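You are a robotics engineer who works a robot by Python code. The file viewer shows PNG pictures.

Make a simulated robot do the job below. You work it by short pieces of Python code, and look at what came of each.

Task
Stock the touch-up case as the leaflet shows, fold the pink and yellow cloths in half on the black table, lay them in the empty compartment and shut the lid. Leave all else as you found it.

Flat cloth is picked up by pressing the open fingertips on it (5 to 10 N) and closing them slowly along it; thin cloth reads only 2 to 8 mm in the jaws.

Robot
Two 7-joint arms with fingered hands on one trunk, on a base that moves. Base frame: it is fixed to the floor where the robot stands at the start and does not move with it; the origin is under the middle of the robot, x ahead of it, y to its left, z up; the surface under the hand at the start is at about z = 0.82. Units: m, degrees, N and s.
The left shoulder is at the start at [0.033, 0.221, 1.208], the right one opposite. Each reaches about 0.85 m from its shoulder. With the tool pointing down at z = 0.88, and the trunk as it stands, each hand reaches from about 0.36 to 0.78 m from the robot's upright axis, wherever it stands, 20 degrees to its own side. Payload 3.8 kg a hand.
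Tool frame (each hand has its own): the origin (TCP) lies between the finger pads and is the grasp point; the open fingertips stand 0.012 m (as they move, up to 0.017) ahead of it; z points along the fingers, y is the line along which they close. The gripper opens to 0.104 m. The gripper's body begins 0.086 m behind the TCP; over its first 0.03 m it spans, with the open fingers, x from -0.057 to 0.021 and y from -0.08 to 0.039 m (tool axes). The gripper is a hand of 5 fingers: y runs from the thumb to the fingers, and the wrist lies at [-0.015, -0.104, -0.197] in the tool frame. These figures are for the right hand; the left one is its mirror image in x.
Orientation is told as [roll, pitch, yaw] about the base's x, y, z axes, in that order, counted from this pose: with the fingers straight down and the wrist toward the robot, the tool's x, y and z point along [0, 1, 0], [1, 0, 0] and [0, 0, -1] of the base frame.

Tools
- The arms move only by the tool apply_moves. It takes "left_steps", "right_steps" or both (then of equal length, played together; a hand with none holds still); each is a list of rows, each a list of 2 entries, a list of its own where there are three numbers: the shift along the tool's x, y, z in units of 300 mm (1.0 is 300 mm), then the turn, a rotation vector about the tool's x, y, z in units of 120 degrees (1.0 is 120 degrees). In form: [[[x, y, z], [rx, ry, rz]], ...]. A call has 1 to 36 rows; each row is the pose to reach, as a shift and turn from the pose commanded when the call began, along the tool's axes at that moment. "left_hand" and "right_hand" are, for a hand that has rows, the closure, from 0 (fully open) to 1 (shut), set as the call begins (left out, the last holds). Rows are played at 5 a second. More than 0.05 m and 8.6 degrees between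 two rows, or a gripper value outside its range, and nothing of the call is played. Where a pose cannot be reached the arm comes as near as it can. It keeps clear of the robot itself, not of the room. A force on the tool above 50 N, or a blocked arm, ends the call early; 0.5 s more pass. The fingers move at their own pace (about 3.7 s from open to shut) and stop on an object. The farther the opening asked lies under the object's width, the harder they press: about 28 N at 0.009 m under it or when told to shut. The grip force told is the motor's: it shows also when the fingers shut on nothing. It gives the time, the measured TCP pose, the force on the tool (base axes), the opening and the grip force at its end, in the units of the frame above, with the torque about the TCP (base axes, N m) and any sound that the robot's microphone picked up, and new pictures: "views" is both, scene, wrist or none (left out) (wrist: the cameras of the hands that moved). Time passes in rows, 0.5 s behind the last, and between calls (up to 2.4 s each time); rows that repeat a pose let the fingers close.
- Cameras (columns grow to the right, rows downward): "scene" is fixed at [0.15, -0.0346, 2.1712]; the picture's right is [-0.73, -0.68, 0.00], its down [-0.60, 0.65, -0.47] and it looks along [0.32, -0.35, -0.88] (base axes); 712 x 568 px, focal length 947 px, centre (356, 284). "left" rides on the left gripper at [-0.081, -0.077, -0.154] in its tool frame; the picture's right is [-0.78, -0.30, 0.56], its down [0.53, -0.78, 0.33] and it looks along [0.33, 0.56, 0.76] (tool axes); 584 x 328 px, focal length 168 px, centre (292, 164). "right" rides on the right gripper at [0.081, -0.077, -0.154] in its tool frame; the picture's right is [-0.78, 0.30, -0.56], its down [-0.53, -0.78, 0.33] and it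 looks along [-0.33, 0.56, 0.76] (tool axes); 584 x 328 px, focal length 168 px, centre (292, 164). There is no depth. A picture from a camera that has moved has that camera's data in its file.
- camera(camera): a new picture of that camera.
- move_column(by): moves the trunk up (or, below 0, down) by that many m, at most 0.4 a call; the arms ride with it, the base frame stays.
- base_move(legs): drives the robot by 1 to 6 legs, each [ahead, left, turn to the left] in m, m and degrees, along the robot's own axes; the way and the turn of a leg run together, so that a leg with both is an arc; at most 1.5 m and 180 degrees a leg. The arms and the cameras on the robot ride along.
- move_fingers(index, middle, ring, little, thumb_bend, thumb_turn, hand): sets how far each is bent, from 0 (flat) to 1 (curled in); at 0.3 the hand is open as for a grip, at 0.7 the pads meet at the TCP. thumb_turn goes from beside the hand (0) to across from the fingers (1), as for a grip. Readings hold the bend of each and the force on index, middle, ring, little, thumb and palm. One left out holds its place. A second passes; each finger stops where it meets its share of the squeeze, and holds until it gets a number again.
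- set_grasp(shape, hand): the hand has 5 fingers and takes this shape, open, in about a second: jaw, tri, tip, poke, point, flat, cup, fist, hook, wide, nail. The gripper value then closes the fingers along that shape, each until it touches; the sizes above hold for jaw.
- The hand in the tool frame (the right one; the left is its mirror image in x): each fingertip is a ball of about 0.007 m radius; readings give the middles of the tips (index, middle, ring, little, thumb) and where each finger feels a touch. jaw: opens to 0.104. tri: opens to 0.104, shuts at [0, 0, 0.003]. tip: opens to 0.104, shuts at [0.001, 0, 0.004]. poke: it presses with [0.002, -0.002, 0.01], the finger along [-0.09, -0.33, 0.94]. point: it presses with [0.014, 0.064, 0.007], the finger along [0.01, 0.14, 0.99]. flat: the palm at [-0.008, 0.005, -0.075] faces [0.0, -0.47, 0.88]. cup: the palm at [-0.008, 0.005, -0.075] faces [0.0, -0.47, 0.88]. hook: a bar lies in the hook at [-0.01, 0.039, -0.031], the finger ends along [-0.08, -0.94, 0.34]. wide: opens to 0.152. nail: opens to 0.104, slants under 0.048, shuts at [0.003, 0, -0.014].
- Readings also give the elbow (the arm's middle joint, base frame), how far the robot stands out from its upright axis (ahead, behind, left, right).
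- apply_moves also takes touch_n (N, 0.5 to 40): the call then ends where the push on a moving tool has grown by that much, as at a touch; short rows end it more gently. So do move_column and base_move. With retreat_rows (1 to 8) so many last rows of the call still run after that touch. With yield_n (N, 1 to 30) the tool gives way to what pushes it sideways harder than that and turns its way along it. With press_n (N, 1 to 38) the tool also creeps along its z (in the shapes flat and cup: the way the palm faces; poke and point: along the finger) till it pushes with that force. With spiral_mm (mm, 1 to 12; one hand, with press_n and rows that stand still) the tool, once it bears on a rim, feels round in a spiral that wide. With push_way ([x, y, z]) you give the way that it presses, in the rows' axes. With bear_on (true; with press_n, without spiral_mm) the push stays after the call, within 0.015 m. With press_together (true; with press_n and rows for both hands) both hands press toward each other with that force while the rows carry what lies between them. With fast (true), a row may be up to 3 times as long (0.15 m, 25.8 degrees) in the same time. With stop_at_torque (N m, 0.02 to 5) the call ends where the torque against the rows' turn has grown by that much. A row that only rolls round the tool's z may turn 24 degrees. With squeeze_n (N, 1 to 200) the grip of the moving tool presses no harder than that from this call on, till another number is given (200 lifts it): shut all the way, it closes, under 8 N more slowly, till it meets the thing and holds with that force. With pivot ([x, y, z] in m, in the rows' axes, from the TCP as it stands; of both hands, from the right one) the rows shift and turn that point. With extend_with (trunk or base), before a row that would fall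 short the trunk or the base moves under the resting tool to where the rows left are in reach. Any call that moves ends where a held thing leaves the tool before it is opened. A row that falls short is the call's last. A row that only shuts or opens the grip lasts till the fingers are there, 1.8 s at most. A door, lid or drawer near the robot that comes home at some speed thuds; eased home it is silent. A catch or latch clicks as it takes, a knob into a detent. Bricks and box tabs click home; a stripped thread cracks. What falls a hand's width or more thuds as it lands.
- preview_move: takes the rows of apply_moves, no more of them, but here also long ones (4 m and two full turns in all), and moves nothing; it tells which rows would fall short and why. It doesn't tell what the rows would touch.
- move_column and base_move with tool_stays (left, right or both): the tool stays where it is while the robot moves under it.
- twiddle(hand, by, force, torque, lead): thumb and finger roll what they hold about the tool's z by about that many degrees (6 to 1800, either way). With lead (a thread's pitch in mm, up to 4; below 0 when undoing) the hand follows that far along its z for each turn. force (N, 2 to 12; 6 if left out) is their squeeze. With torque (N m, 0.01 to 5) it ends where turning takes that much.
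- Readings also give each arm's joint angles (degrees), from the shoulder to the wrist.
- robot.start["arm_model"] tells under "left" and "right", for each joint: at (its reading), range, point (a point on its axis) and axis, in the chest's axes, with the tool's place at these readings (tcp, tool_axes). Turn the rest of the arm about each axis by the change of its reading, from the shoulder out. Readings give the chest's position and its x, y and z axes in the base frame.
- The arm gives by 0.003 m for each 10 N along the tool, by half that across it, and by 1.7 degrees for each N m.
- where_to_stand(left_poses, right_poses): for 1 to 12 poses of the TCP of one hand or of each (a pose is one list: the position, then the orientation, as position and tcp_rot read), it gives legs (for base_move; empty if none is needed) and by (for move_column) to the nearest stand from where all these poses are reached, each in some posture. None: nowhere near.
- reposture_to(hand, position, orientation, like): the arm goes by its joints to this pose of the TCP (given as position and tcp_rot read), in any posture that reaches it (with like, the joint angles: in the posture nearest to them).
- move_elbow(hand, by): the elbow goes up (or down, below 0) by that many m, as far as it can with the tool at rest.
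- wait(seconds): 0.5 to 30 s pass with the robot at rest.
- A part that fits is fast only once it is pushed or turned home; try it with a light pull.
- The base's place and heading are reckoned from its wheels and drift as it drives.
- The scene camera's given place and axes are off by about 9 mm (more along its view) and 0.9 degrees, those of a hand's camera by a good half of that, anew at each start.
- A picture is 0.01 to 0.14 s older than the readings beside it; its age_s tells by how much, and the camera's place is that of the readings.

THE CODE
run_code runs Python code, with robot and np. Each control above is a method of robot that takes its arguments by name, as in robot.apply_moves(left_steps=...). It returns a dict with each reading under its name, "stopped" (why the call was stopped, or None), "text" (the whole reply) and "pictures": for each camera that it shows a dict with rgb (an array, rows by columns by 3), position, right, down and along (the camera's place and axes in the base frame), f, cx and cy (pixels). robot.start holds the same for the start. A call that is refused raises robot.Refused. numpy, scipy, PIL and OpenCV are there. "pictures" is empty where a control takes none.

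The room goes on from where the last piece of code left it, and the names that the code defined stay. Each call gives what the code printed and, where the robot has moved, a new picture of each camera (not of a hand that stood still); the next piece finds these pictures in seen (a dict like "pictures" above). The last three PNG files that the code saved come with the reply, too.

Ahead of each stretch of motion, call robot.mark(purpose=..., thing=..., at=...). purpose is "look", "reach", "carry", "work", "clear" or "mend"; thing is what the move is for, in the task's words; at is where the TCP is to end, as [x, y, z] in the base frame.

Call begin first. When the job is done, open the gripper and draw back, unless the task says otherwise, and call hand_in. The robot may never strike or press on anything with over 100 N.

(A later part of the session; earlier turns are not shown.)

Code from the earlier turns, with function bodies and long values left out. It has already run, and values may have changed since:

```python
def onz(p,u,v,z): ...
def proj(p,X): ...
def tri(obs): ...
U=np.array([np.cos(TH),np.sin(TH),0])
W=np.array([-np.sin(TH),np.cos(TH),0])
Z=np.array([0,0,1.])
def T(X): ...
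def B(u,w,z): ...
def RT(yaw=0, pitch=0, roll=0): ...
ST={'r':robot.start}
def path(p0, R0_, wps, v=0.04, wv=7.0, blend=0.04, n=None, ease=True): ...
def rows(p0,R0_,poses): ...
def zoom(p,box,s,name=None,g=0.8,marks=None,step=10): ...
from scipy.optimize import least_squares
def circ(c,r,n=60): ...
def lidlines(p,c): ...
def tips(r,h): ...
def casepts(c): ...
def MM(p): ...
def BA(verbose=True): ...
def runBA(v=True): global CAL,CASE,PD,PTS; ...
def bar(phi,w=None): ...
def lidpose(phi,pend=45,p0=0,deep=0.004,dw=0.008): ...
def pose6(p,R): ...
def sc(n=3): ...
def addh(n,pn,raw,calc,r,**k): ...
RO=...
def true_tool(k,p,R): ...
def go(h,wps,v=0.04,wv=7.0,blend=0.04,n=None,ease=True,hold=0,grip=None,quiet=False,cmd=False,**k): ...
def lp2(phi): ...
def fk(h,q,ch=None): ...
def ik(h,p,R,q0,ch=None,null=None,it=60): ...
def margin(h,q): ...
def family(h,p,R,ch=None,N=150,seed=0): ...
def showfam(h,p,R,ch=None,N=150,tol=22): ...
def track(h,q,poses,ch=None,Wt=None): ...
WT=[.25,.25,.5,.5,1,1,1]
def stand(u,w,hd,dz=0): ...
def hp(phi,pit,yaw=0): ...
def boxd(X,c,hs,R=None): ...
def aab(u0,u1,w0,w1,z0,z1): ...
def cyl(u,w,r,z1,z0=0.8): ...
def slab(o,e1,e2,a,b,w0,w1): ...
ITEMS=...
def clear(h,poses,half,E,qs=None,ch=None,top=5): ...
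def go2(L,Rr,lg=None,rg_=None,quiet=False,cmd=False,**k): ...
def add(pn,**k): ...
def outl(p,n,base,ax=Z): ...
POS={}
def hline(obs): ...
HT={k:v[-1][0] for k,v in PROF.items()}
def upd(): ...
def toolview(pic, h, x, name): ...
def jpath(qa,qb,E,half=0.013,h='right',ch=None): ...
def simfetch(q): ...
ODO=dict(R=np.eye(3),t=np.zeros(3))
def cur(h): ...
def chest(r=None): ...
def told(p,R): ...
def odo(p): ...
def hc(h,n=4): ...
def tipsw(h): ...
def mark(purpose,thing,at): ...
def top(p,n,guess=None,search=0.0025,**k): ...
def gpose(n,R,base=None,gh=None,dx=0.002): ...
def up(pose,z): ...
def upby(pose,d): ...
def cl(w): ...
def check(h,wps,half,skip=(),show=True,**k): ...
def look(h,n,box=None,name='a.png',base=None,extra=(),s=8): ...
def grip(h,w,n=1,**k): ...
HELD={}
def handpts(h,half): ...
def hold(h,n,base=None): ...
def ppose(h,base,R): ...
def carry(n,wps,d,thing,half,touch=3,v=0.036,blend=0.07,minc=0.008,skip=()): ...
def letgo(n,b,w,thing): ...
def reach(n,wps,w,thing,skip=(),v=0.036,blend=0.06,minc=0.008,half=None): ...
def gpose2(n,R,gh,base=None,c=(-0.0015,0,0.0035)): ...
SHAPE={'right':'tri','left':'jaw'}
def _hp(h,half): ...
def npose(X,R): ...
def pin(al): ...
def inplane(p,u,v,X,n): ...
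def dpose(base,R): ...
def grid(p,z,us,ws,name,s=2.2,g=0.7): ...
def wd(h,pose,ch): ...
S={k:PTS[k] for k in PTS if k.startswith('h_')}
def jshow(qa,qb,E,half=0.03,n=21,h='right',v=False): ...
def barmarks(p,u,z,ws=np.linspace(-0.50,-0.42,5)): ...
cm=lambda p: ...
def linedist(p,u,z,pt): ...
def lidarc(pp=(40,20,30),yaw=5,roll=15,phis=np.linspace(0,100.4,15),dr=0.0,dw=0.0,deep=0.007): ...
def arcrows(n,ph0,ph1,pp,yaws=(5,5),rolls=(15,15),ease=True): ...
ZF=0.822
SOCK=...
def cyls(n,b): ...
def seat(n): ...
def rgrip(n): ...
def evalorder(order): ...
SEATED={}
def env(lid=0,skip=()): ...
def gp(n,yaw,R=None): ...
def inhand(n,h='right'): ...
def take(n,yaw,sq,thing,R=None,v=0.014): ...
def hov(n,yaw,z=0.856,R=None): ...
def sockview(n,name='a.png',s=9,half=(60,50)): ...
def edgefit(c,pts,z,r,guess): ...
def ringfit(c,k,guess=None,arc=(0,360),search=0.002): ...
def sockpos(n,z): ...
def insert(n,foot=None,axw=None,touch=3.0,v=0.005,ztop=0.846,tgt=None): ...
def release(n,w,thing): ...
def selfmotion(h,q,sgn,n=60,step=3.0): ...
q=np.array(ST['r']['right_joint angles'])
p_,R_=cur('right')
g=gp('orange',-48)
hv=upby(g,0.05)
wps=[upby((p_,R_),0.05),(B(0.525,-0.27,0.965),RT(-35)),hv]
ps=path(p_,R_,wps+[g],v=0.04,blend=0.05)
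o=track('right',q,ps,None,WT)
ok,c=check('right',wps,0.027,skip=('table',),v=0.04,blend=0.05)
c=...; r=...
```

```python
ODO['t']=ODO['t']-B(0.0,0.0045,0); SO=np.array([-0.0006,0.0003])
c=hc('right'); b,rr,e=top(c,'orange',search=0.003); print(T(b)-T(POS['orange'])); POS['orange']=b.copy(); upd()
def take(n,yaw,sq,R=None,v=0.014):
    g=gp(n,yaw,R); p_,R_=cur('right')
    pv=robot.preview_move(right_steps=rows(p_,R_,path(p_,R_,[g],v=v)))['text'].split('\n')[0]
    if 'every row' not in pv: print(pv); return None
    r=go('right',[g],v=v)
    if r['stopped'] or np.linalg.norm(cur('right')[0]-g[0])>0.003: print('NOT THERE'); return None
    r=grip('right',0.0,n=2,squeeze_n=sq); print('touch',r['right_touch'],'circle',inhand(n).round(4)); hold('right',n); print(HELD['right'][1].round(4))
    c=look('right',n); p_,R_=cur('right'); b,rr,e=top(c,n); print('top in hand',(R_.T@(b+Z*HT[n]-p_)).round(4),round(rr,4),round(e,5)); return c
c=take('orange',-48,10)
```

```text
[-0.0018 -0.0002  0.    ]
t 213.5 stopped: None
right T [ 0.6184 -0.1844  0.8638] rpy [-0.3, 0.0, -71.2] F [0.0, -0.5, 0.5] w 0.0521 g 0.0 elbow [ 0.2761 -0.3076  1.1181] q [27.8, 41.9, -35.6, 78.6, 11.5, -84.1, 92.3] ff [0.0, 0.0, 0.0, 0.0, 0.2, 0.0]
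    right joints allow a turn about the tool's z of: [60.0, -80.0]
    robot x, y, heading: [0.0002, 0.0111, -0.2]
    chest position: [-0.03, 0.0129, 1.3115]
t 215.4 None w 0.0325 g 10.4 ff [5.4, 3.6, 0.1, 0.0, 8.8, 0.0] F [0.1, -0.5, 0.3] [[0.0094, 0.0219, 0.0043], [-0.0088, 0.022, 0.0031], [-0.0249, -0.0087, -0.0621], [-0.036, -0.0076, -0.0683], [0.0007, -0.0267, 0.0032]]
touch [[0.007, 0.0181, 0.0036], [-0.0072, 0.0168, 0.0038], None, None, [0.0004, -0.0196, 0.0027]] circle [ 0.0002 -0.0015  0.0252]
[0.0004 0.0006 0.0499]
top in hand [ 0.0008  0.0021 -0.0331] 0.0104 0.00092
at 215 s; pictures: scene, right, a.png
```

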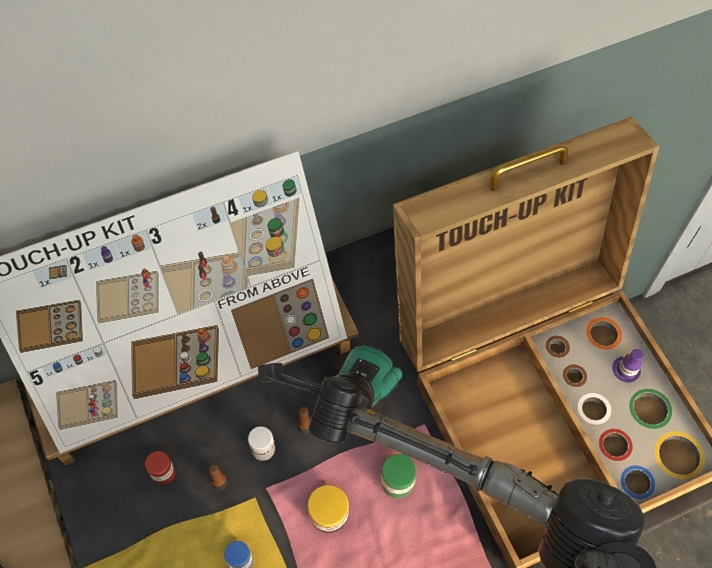

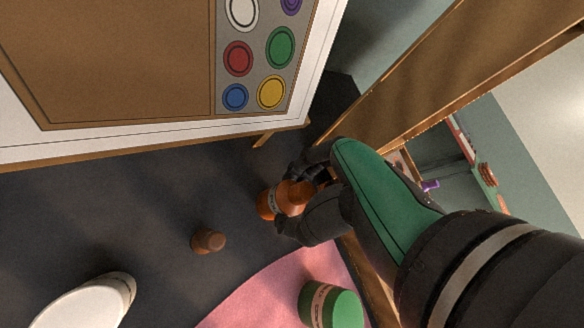

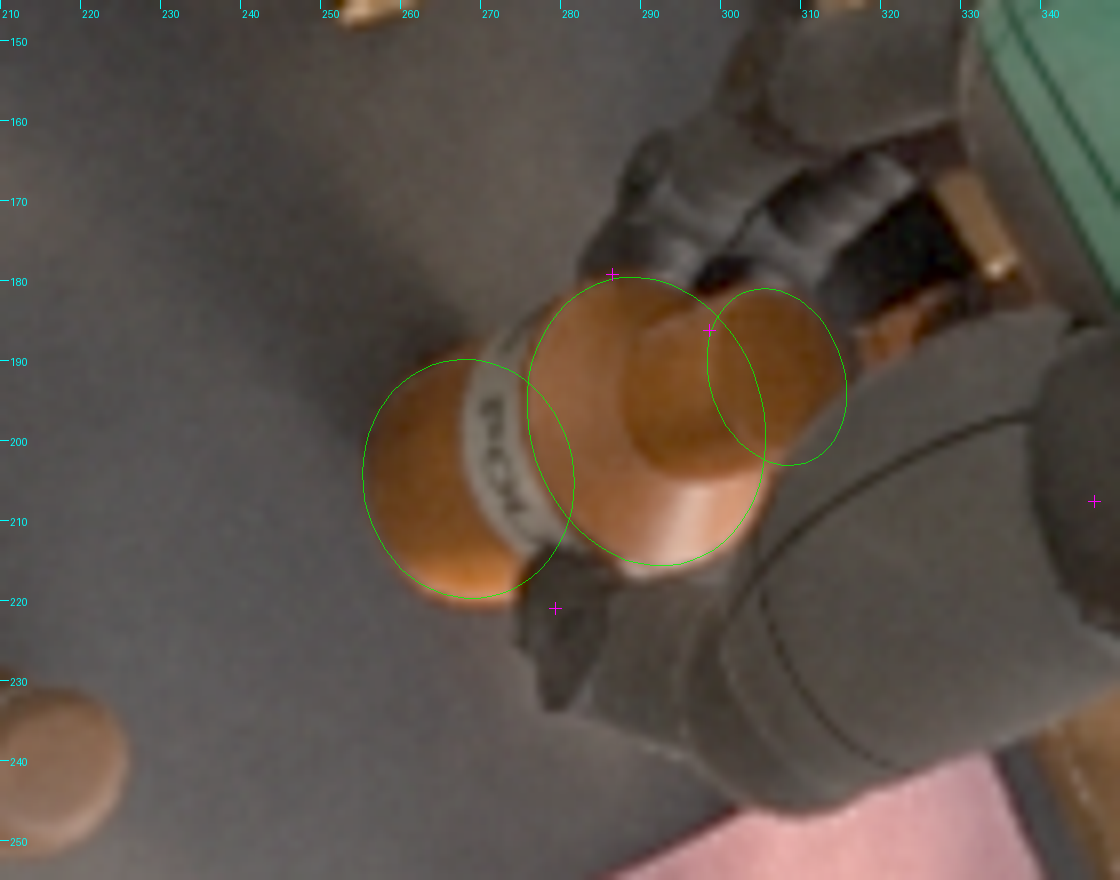

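```python
def sk(n): return (n,n+'_cap','table','foam','floor')
def hov(n,yaw,z=0.855,R=None): return ppose('right',sockpos(n,z),RT(yaw) if R is None else R)
def tohover(n,thing,wps,half,minc=0.008,v=0.036,blend=0.05):
    ok,c=check('right',wps,half,skip=sk(n),v=v,blend=blend)
    dn=upby(wps[-1],ZF-T(wps[-1][0]+wps[-1][1]@HELD['right'][1])[2]); print('seated',clear('right',[dn],half+0.006,env(100.4,sk(n)),top=3))
    if not(ok and c[0][1][0]>minc): print('NOT MOVED'); return None
    mark('carry',thing,dn[0]); r=go('right',wps,v=v,blend=blend); print(r['right_touch'],'circle',inhand(n).round(4))
    return sockview(n)
def sockview(n,name='a.png',s=11,half=(50,42)):
    c=hc('right'); p_,R_=cur('right'); b=p_+R_@HELD['right'][1]; k=SOCK[n]; uv=proj(c,S[k])
    O=[]
    for kk in S:
        uvk=proj(c,S[kk])
        if not(10<uvk[1]<318): continue
        cc,rr,e=ringfit(c,kk,SO,search=0.003); print(kk,uvk.round(0),(T(cc)-T(S[kk]))[:2],round(e,5))
    zoom(c,(int(uv[0])-half[0]+15,int(uv[1])-half[1],int(uv[0])+half[0]+15,int(uv[1])+half[1]),s,name,g=0.7,marks=outl(c,n,b)+[proj(c,circ(S[kk]+B(*SO,0),RO[kk])) for kk in S])
    print('base',T(b),'socket',T(sockpos(n,0.839))); return c
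p_,R_=cur('right'); hv=hov('orange',-58)
wps=[upby((p_,R_),0.03),ppose('right',B(0.545,-0.235,0.895),RT(-50)),ppose('right',B(0.552,-0.52,0.89),RT(-58)),upby(hv,0.012),hv]
c=tohover('orange','orange bottle',wps,0.02)
```

```text
16 rows ['every row is in reach'] [('shelf', (0.021, 0, 3)), ('cB', (0.023, 15, 56)), ('leaflet', (0.025, 0, 3)), ('leg', (0.028, 0, 3))] q [-13.  89. -25.  69.  57. -41.  88.] minmarg 22.0 q6 93.0
seated [('cB', (0.017, 0, 0)), ('cR', (0.018, 0, 6)), ('lidB', (0.021, 0, 0))]
t 218.0 stopped: stopped in row 10 (right hand): the held thing left the tool; the commanded pose is now the measured one
right T [ 0.548  -0.4014  0.9415] rpy [0.3, -0.1, -77.8] F [0.0, -0.3, 0.4] w 0.0068 g 0.0 elbow [ 0.2379 -0.44    1.336 ] q [-15.9, 99.2, -19.4, 100.7, 48.6, -59.4, 113.1] ff [0.0, 0.0, 0.0, 0.0, 0.1, 0.0]
    right joints allow a turn about the tool's z of: [130.0, -110.0]
    robot x, y, heading: [0.0002, 0.0111, -0.2]
    chest position: [-0.0301, 0.0125, 1.3095]
    stopped in row 10 (right hand): the held thing left the tool; the commanded pose is now the measured one
Traceback (most recent call last):
  File "code127", line 20, in <module>
    c=tohover('orange','orange bottle',wps,0.02)
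  File "code127", line 7, in tohover
    mark('carry',thing,dn[0]); r=go('right',wps,v=v,blend=blend); print(r['right_touch'],'circle',inhand(n).round(4))
                                                                        ~^^^^^^^^^^^^^^^
KeyError: 'right_touch'
at 218 s; pictures: scene, right
```

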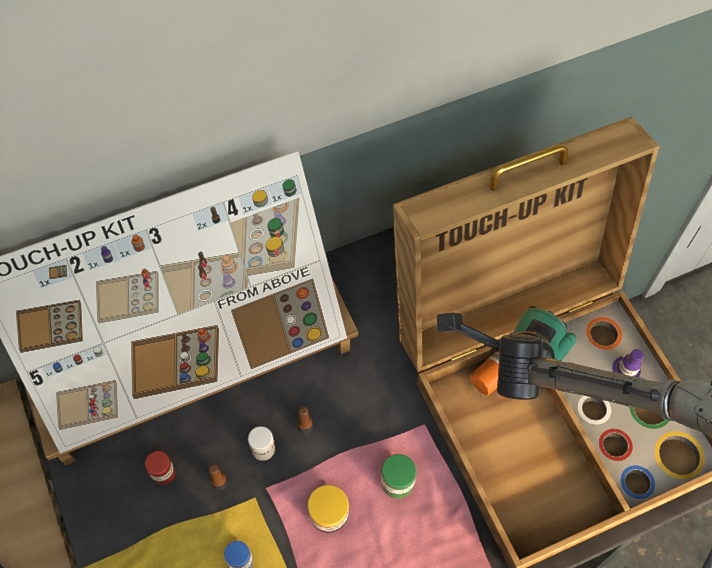

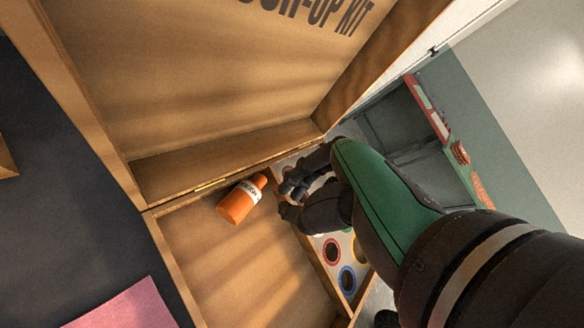

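```python
print(ST['r']['text'])
HELD.pop('right',None)
c=hc('right'); s=sc()
zoom(c,(195,150,305,240),10,'a.png',g=0.7,marks=[])
zoom(s,(440,320,560,420),9,'s.png',g=0.7,marks=[])
```

```text
clock: 218.0
left_position: [0.474, 0.3025, 1.2004]
left_tcp_rot: [0.2, 0.1, -0.3]
left_contact_force: [0.1, 0.5, -0.1]
left_ft_torque: [-0.08, 0.0, -0.03]
left_width: 0.1035
left_gripper_force: 0.2
left_shape: jaw
left_bend: [0.3, 0.3, 0.3, 0.3, 0.3, 0.97]
left_finger forces: [0.0, 0.1, 0.0, 0.0, 0.0, 0.0]
left_fingertips: [[-0.0062, 0.058, 0.0038], [0.0111, 0.0593, 0.0041], [0.028, 0.0595, 0.0001], [0.0434, 0.0575, -0.0185], [0.0008, -0.059, 0.0023]]
left_joint angles: [67.5, 71.1, -48.2, 116.0, -112.4, 82.5, -140.7]
left_elbow: [0.1239, 0.503, 1.281]
right_position: [0.3476, -0.5836, 0.9415]
right_tcp_rot: [0.3, -0.1, -77.8]
right_contact_force: [0.0, -0.3, 0.4]
right_ft_torque: [0.09, 0.01, -0.01]
right_width: 0.0068
right_gripper_force: 0.0
right_shape: tri
right_bend: [0.68, 0.68, 0.95, 0.96, 0.66, 1.0]
right_finger forces: [0.0, 0.0, 0.0, 0.0, 0.1, 0.0]
right_fingertips: [[0.0094, 0.0089, 0.0036], [-0.0087, 0.0097, 0.0042], [-0.0256, -0.0067, -0.0553], [-0.0359, -0.008, -0.062], [0.0006, -0.0134, 0.0036]]
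right_joint angles: [-15.9, 99.2, -19.4, 100.7, 48.6, -59.4, 113.1]
right_elbow: [0.0471, -0.498, 1.336]
right joints allow a turn about the tool's z of: [130.0, -110.0]
trunk travel left (down, up): [-0.38, 0.077]
robot x, y, heading: [0.0002, 0.0111, -0.2]
stands out: [0.56, 0.32, 0.56, 0.65]
chest position: [-0.0301, 0.0125, 1.3095]
chest axes: [[0.9999, -0.001, -0.0167], [0.001, 1.0, 0.0001], [0.0167, -0.0002, 0.9999]]
stopped in row 10 (right hand): the held thing left the tool; the commanded pose is now the measured one
at 218 s; pictures: a.png, s.png
```

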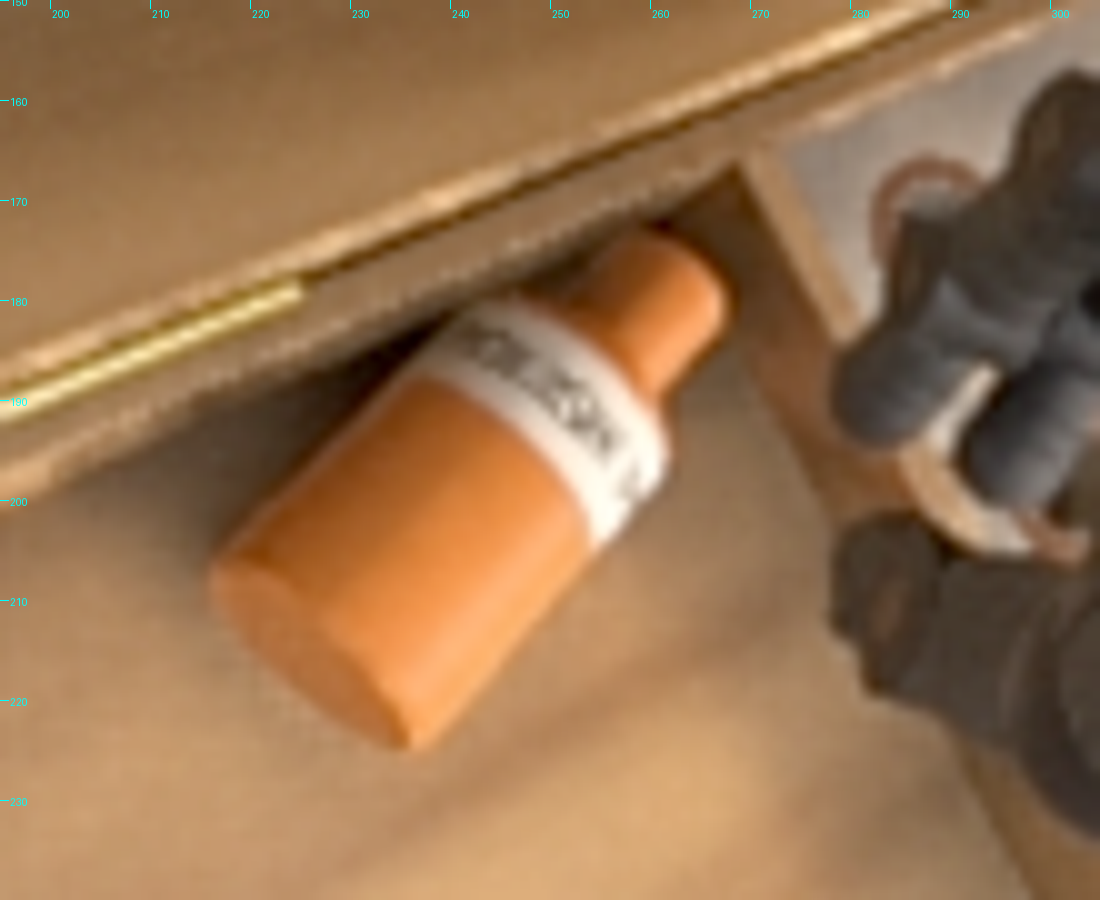

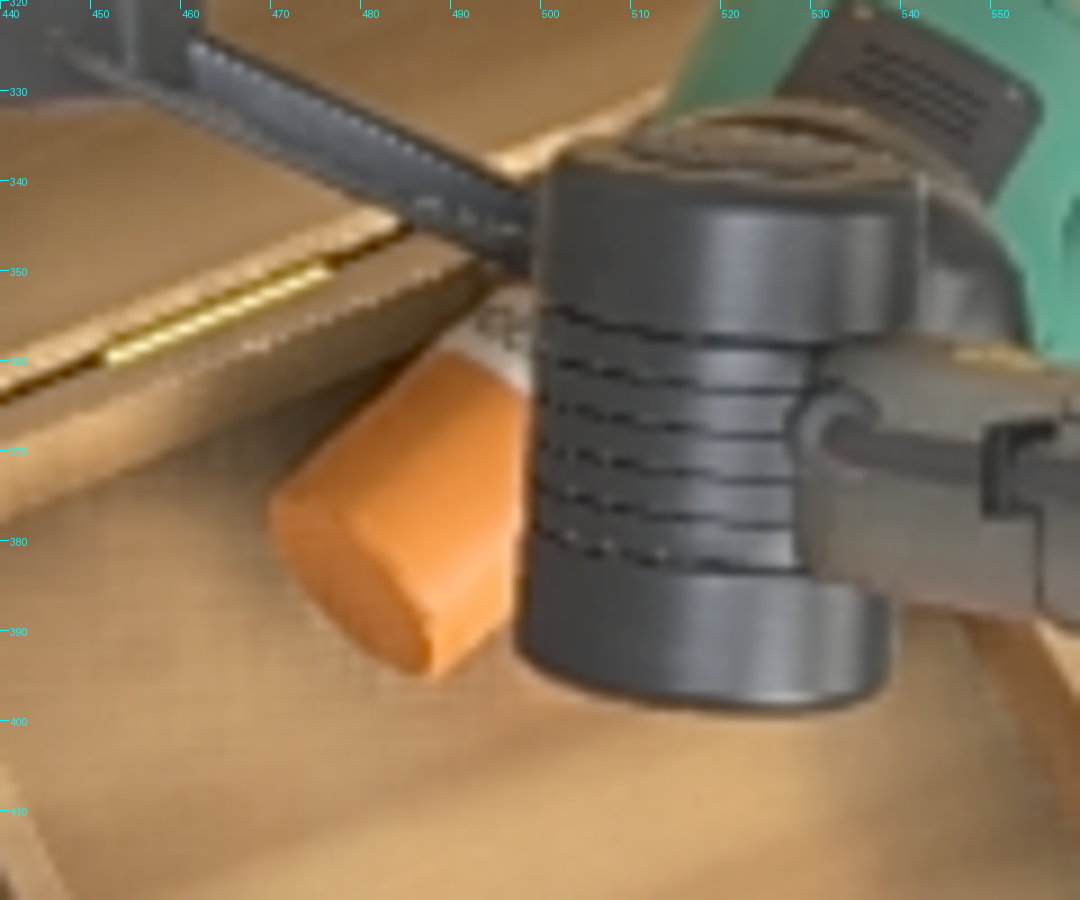

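```python
za=ZF+0.02
b1=onz(c,226.3,215.8,za); b2=onz(s,479.3,385.3,za); print(T(b1),T(b2),T(tri([c,s],[(226.3,215.8),(479.3,385.3)])) if False else '')
tpc=onz(c,262,179.5,za); print('cap',T(tpc))
def ocirc(cn,a,r,n=40):
    e1=np.cross(a,Z); 
    if np.linalg.norm(e1)<1e-6: e1=U.copy()
    e1/=np.linalg.norm(e1); e2=np.cross(a,e1); t=np.linspace(0,2*np.pi,n); return cn+r*(np.cos(t)[:,None]*e1+np.sin(t)[:,None]*e2)
def ooutl(p,b,a,prof): return [proj(p,ocirc(b+a*h,a,r)) for h,r in prof]
PO=[(0,0.0197),(0.036,0.02),(0.053,0.02),(0.083,0.011)]
for ang in [-62]:
    ao=np.cos(np.radians(ang))*U+np.sin(np.radians(ang))*W; bo=(b1+b2)/2
    print(np.degrees(np.arctan2((tpc-b1)@W,(tpc-b1)@U)),np.linalg.norm(tpc-b1))
ao=(tpc-b1)/np.linalg.norm(tpc-b1); bo=b1
wl=[proj(c,np.array([B(0.603,w,z) for w in (-0.29,-0.465)])) for z in (0.822,0.8505)]+[proj(c,np.array([B(u,-0.465,z) for u in (0.603,0.5)])) for z in (0.822,0.8505)]
zoom(c,(195,150,305,240),10,'a.png',g=0.7,marks=ooutl(c,bo,ao,PO)+wl)
zoom(s,(440,320,560,420),9,'s.png',g=0.7,marks=ooutl(s,bo,ao,PO))
```

```text
[ 0.5629 -0.3627  0.842 ] [ 0.5634 -0.362   0.842 ] 
cap [ 0.587  -0.4403  0.842 ]
-72.72462031752926 0.08125199734622784
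at 218 s; pictures: a.png, s.png
```

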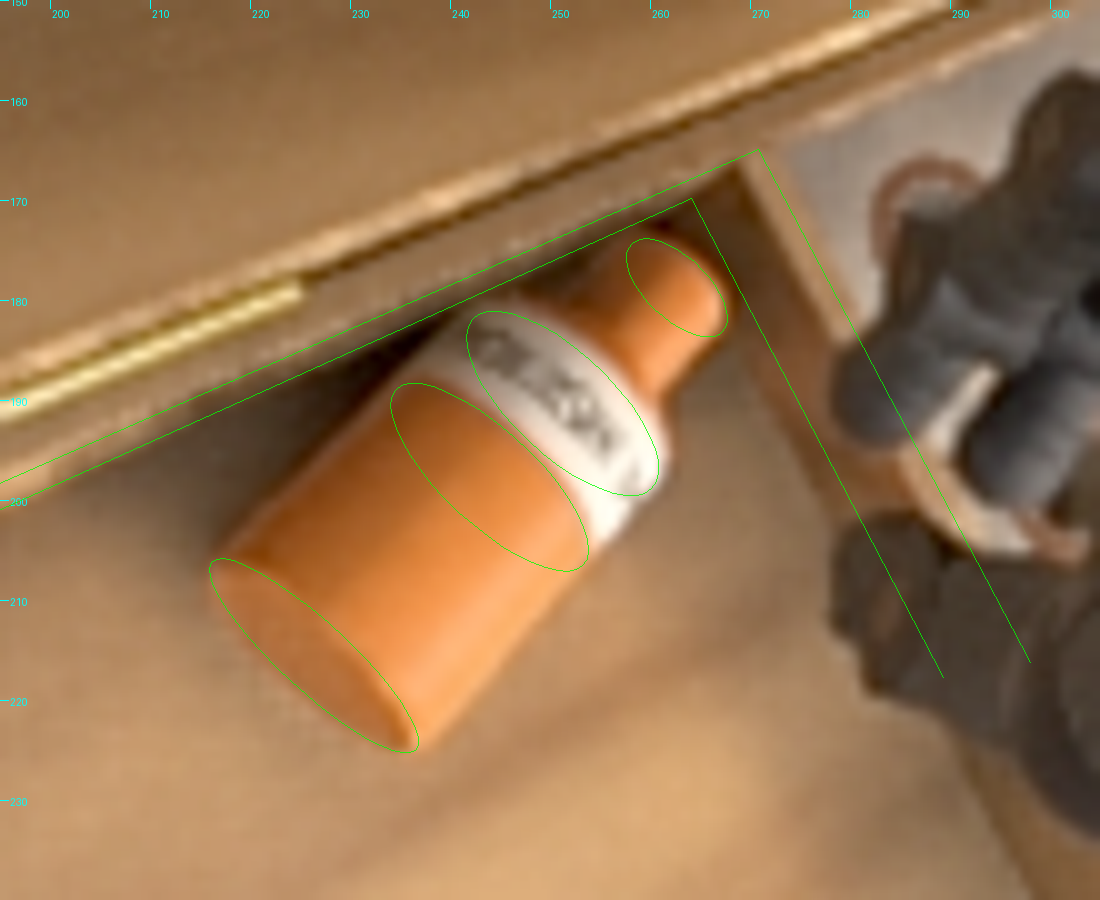

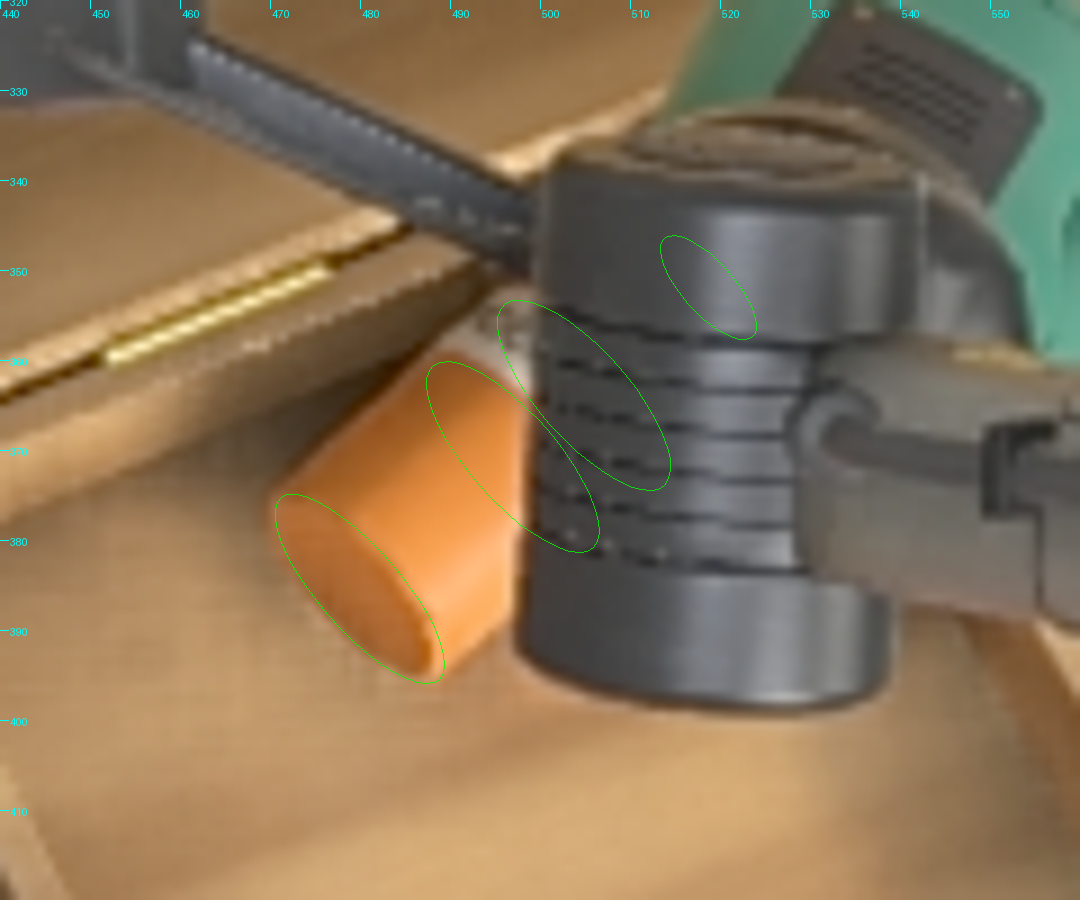

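```python
POS.pop('orange',None); ITEMS.pop('orange',None)
yo=float(np.degrees(np.arctan2(ao@W,ao@U))+90); print(yo)
Cc=bo+ao*0.029; Ro=RT(yo); g=(Cc+Z*0.0245-Ro[:,0]*0.001,Ro)
SHAPE['right']='tip'
p_,R_=cur('right')
print(clear('right',[(p_,R_)],0.052,env(100.4)))
ok,c=check('right',[upby(g,0.025),upby(g,0.004)],0.02,skip=('table',),v=0.02,blend=0.02)
if ok and c[0][1][0]>0.003:
    mark('mend','orange bottle',g[0])
    r=robot.set_grasp(shape='tip',hand='right'); ST['r']=r
    r=go('right',[upby(g,0.03),upby(g,0.008)],v=0.02,wv=6.5,blend=0.02,grip=cl(0.022),squeeze_n=8); print(r['right_fingertips'])
    c=hc('right'); zoom(c,(220,150,330,240),10,'a.png',g=0.7,marks=ooutl(c,bo,ao,PO)+list(proj(c,tipsw('right'))))
```

```text
17.275379682470742
[('lidL', (0.068, 0, 48)), ('lidB', (0.077, 0, 0)), ('div', (0.08, 0, 0)), ('cB', (0.081, 0, 0)), ('lidF', (0.083, 0, 48))]
14 rows ['every row is in reach'] [('cB', (0.009, 13, 0)), ('lidB', (0.01, 13, 0)), ('floor', (0.036, 13, 24)), ('lidtop', (0.054, 13, 3))] q [-56. 109.  -6.  79.  54.  11.  60.] minmarg 10.0 q6 57.0
t 222.8 stopped: None
right T [ 0.5717 -0.3886  0.875 ] rpy [-0.1, -0.1, -5.8] F [0.5, -0.3, 0.3] w 0.0236 g 0.1 elbow [ 0.2686 -0.4204  1.3281] q [-52.3, 104.4, -4.9, 79.5, 30.9, 8.3, 78.5] ff [0.0, 0.1, 0.0, 0.0, 0.1, 0.0]
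    right joints allow a turn about the tool's z of: [80.0, -20.0]
    robot x, y, heading: [0.0002, 0.0111, -0.2]
    chest position: [-0.03, 0.0125, 1.31]
[[0.0004, 0.0169, 0.0043], [-0.0086, -0.0035, -0.047], [-0.0256, -0.0067, -0.0553], [-0.0369, -0.0081, -0.0613], [-0.0001, -0.019, 0.0026]]
at 223 s; pictures: scene, right, a.png
```

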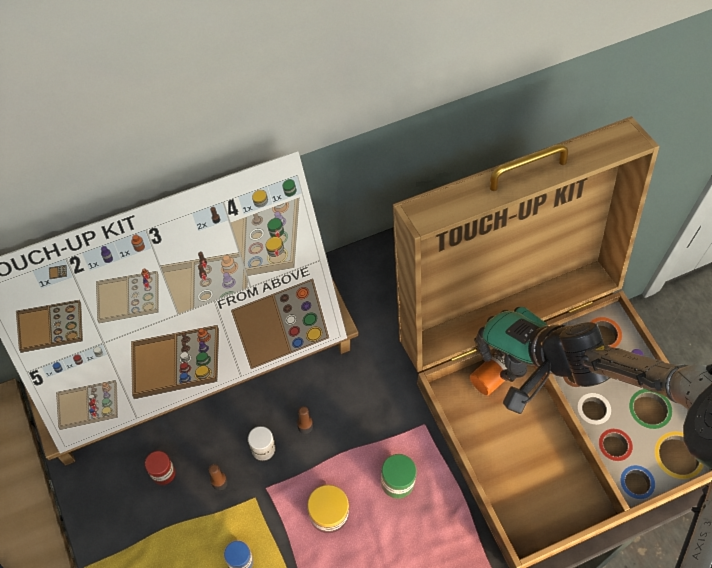

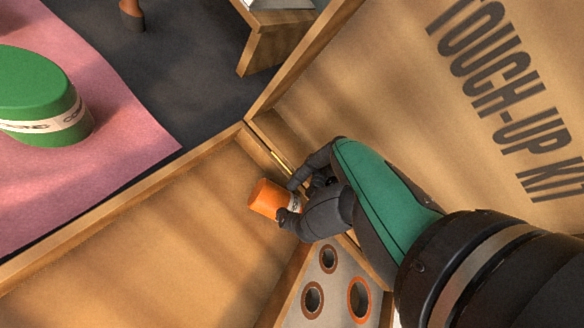

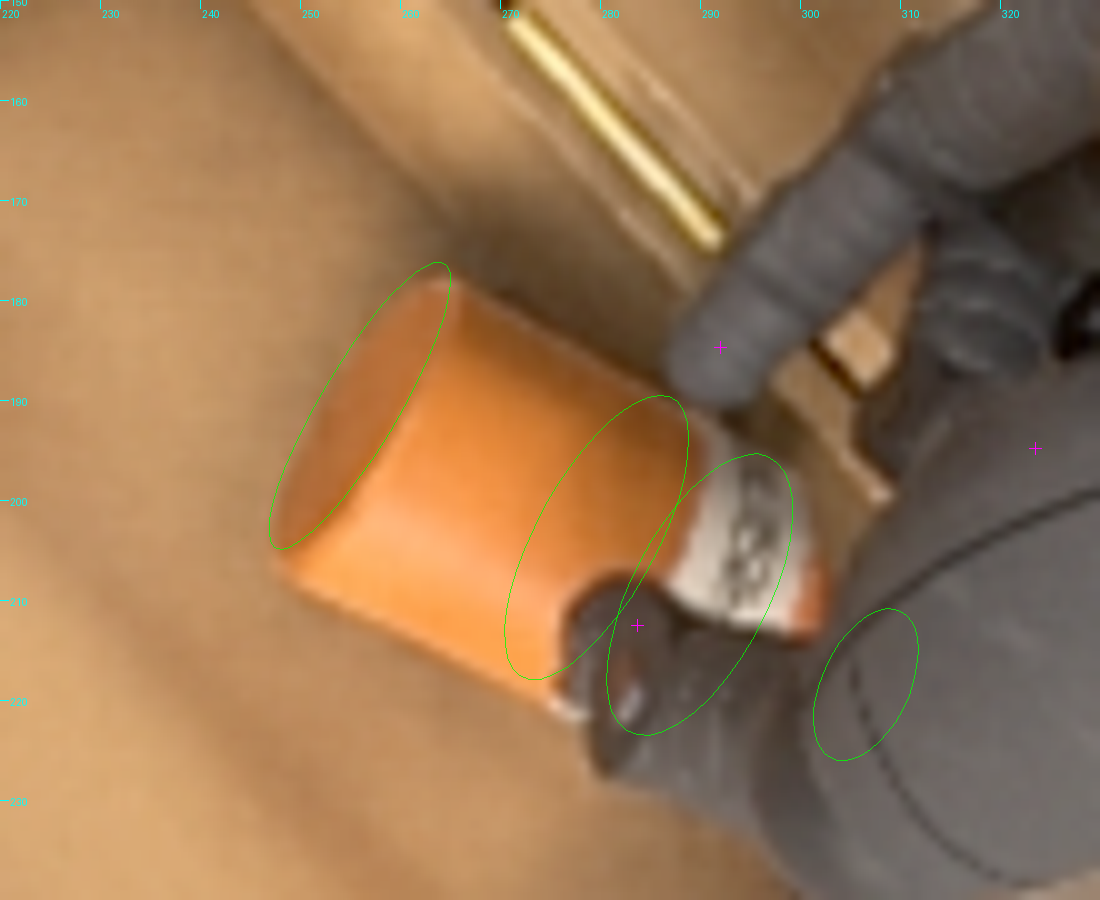

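```python
for sg in (-1,):
    for a,el,m in selfmotion('right',ST['r']['right_joint angles'],sg,n=100)[::8]: print(a.round(0),el.round(2),m.round(0))
bo2=onz(c,256.3,193.0,za); print(T(bo2)-T(bo))
p_,R_=cur('right')
dd=bo2-bo
for tgt in [[(g[0]+dd,Ro),(g[0]+dd-U*0.04,Ro)]]:
    check('right',tgt,0.02,skip=('table',),v=0.01)
```

```text
[-52. 104.  -5.  79.  29.   8.  80.] [ 0.27 -0.42  1.33] 14.0
[-51. 102.  -3.  80.  10.   7.  96.] [ 0.26 -0.43  1.32] 15.0
[-51.  99.  -1.  80.  -8.   7. 111.] [ 0.25 -0.44  1.32] 15.0
[-51.  97.   2.  80. -26.   8. 127.] [ 0.25 -0.44  1.31] 15.0
[-54.  94.   8.  80. -43.   9. 141.] [ 0.24 -0.45  1.3 ] 12.0
[-66.  92.  23.  80. -54.  11. 149.] [ 0.23 -0.45  1.29] -0.0
[-74.  91.  31.  80. -56.  11. 150.] [ 0.23 -0.45  1.29] -8.0
[-66.  92.  23.  80. -54.  11. 149.] [ 0.23 -0.45  1.29] 0.0
[-70.  92.  27.  80. -55.  11. 150.] [ 0.23 -0.45  1.29] -4.0
[-74.  91.  31.  80. -56.  11. 150.] [ 0.23 -0.45  1.29] -8.0
[-66.  92.  23.  80. -54.  11. 149.] [ 0.23 -0.45  1.29] 0.0
[-70.  92.  27.  80. -55.  11. 150.] [ 0.23 -0.45  1.29] -4.0
[-74.  91.  31.  80. -56.  11. 150.] [ 0.23 -0.45  1.29] -8.0
[-0.0023 -0.0029  0.    ]
7 rows ['every row is in reach'] [('cB', (0.009, 1, 0)), ('lidB', (0.012, 0, 0)), ('floor', (0.032, 6, 24)), ('div', (0.049, 3, 21))] q [-24.  99. -32.  87.  42.   5.  61.] minmarg 11.0 q6 8.0
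at 223 s; pictures: scene
```

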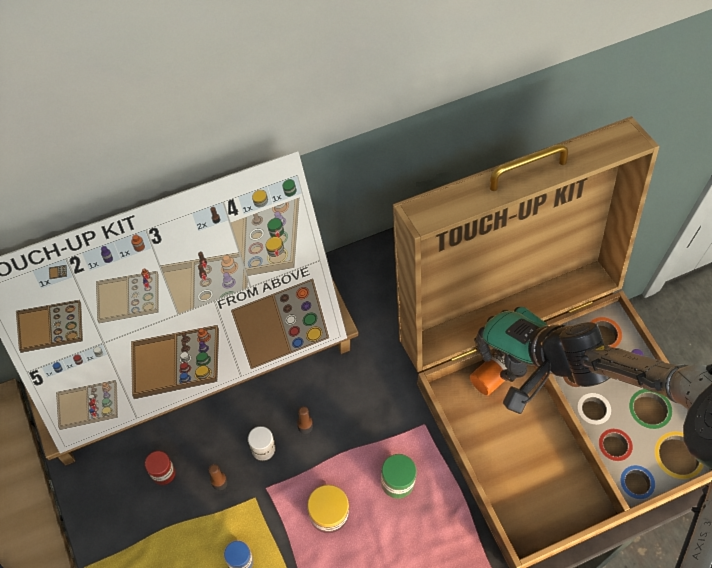

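```python
bo=bo2.copy(); g=(g[0]+dd+Ro[:,1]*0.001,Ro)
r=go('right',[upby(g,0.004),upby(g,-0.005)],v=0.004,ease=False,touch_n=2.5,blend=0.002); print(r.get('right_touch'))
if r['stopped'] and abs(cur('right')[0][2]-g[0][2])<0.005:
    p_,R_=cur('right')
    r=go('right',[(p_-U*0.042,R_)],v=0.007,press_n=2.5); print(r.get('right_touch'))
c=hc('right'); zoom(c,(220,150,330,240),10,'a.png',g=0.7,marks=ooutl(c,bo-U*0.042,ao,PO)+list(proj(c,tipsw('right'))))
```

```text
t 224.2 stopped: stopped in row 4 (right hand): the force on the tool changed by as much as was asked; the commanded pose now lies on the row's line, as far along as the tool got
right T [ 0.5705 -0.3898  0.8659] rpy [0.0, -0.2, -5.9] F [0.6, -0.2, 2.1] w 0.0236 g 0.1 elbow [ 0.2682 -0.4219  1.3199] q [-57.4, 103.3, 0.2, 78.3, 30.9, 8.2, 77.6] ff [1.8, 0.1, 0.1, 0.0, 0.3, 0.0]
    right joints allow a turn about the tool's z of: [70.0, -10.0]
    robot x, y, heading: [0.0002, 0.0111, -0.2]
    chest position: [-0.03, 0.0127, 1.31]
    stopped in row 4 (right hand): the force on the tool changed by as much as was asked; the commanded pose now lies on the row's line, as far along as the tool got
[[-0.0005, 0.0148, 0.0072], None, None, None, None]
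t 226.1 stopped: None
right T [ 0.5288 -0.3892  0.8665] rpy [0.1, -0.3, -5.8] F [0.8, -0.6, 2.1] w 0.0214 g 0.1 elbow [ 0.2312 -0.4449  1.3239] q [-17.9, 98.0, -36.4, 87.7, 32.6, 4.1, 68.6] ff [2.1, 0.0, 0.1, 0.1, 0.2, 0.0]
    right joints allow a turn about the tool's z of: [0.0, -30.0]
    robot x, y, heading: [0.0002, 0.0111, -0.2]
    chest position: [-0.03, 0.0128, 1.31]
[[-0.0006, 0.014, 0.0085], None, None, None, None]
at 226 s; pictures: scene, right, a.png
```

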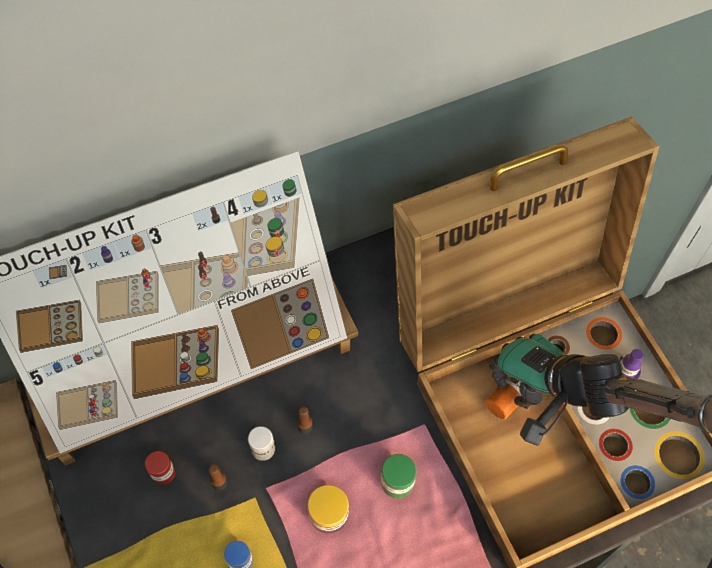

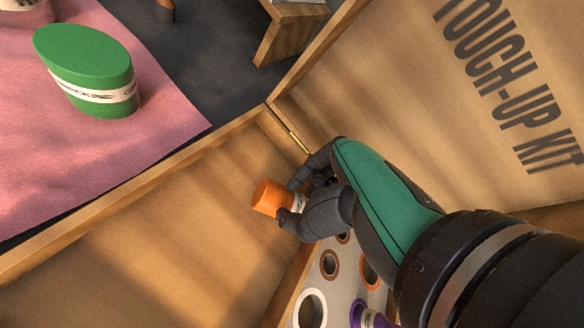

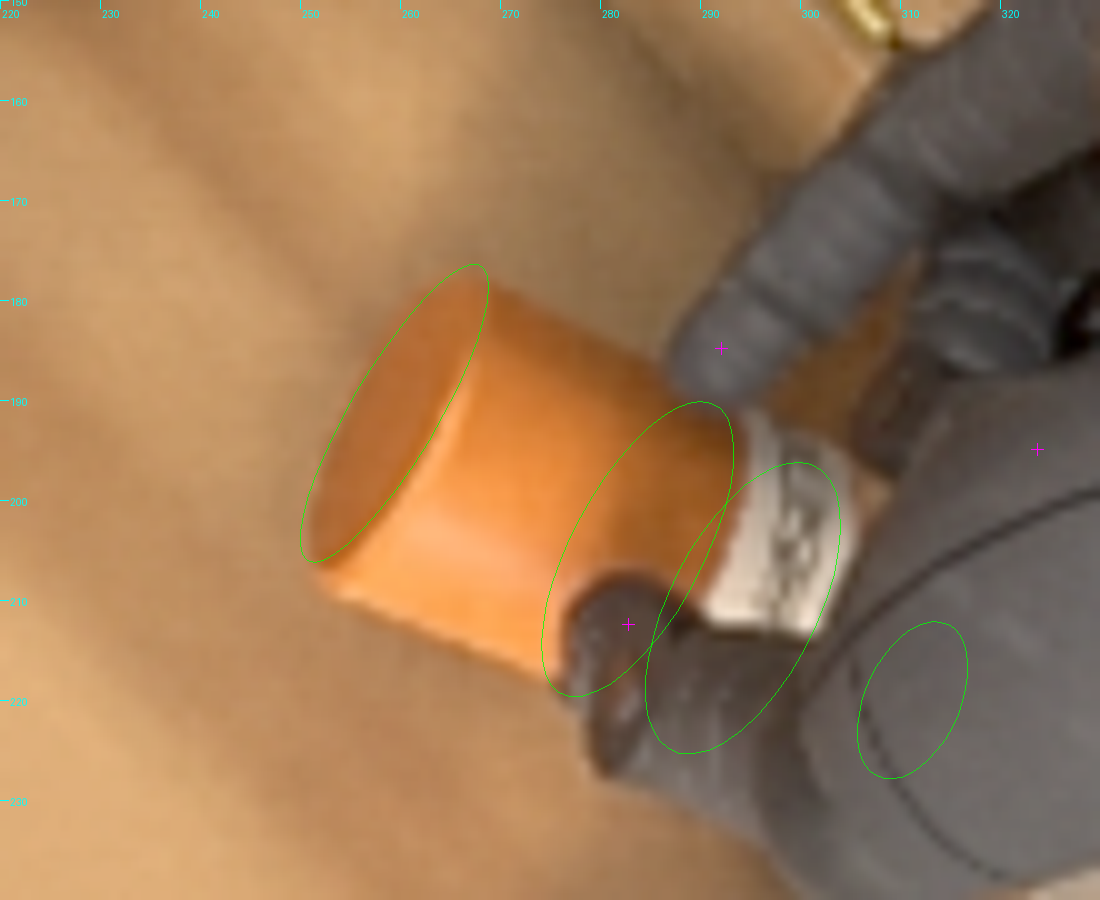

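```python
def fitlying(c,basepts,side1,side2,b0,ang0,r=0.0198):
    o=np.array(c['position'])
    def f(x):
        b=np.array([x[0],x[1],za]); a=np.cos(x[2])*U+np.sin(x[2])*W; res=[]
        for uv in side1+side2:
            d=onz(c,*uv,0.8)-o; d/=np.linalg.norm(d); n=np.cross(d,a); n/=np.linalg.norm(n); res.append(abs((b-o)@n)-r)
        for uv in basepts:
            d=onz(c,*uv,0.8)-o; t=((b-o)@a)/(d@a); X=o+t*d; res.append((np.linalg.norm(X-b)-r+0.0008)*0.4)
        return res
    s_=least_squares(f,[b0[0],b0[1],np.radians(ang0)],x_scale=[0.001,0.001,0.03]); x=s_.x
    return np.array([x[0],x[1],za]),np.cos(x[2])*U+np.sin(x[2])*W,np.degrees(x[2]),s_.fun
bo,ao,ang,f=fitlying(c,[(251,203),(253,195),(257,187),(262,180.5)],[(272,179),(284,185),(297,191.5)],[(255,210),(264,213.6),(274,217.6)],bo-U*0.042,-70)
print(T(bo),ang,f.round(4))
zoom(c,(220,150,330,240),10,'b.png',g=0.7,marks=ooutl(c,bo,ao,PO))
yo=ang+90; Ro=RT(yo); Pc=bo+ao*0.073; g=(Pc+Z*0.0035-Ro[:,1]*0.0005,Ro); print('cap',T(Pc))
p_,R_=cur('right')
wps=[(p_+Z*0.012,R_),upby(g,0.03),upby(g,0.018)]
ok,cc=check('right',wps+[g],0.018,skip=('table',),v=0.012,blend=0.01)
if ok:
    r=go('right',wps,v=0.012,blend=0.01,grip=cl(0.036)); print(r['right_fingertips'])
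    c=hc('right'); zoom(c,(210,140,320,230),10,'a.png',g=0.7,marks=ooutl(c,bo,ao,PO)+list(proj(c,tipsw('right'))))
```

```text
[ 0.5171 -0.3666  0.842 ] -67.1142280904507 [ 0.0009  0.0007  0.0005  0.0004  0.0005  0.0007  0.0002  0.0003 -0.0001
 -0.0005]
cap [ 0.5454 -0.4338  0.842 ]
10 rows ['every row is in reach'] [('floor', (0.011, 9, 24)), ('div', (0.012, 9, 25)), ('foam', (0.018, 9, 24)), ('cB', (0.02, 9, 3))] q [-29.  82. -12.  71. -37.  20. 117.] minmarg 30.0 q6 20.0
t 228.1 stopped: None
right T [ 0.5437 -0.4318  0.8627] rpy [0.1, 0.1, 0.0] F [0.0, -0.3, 0.4] w 0.0375 g 0.0 elbow [ 0.2478 -0.4361  1.312 ] q [-49.1, 98.5, -9.3, 73.6, 20.7, 18.0, 78.7] ff [0.1, 0.1, 0.0, 0.1, 0.0, 0.0]
    right joints allow a turn about the tool's z of: [170.0, -10.0]
    robot x, y, heading: [0.0002, 0.0111, -0.2]
    chest position: [-0.0299, 0.0126, 1.31]
[[-0.0008, 0.0248, 0.0037], [-0.0086, -0.0035, -0.047], [-0.0256, -0.0067, -0.0553], [-0.0369, -0.0081, -0.0613], [0.0, -0.0265, 0.0035]]
at 228 s; pictures: scene, right, b.png, a.png
```

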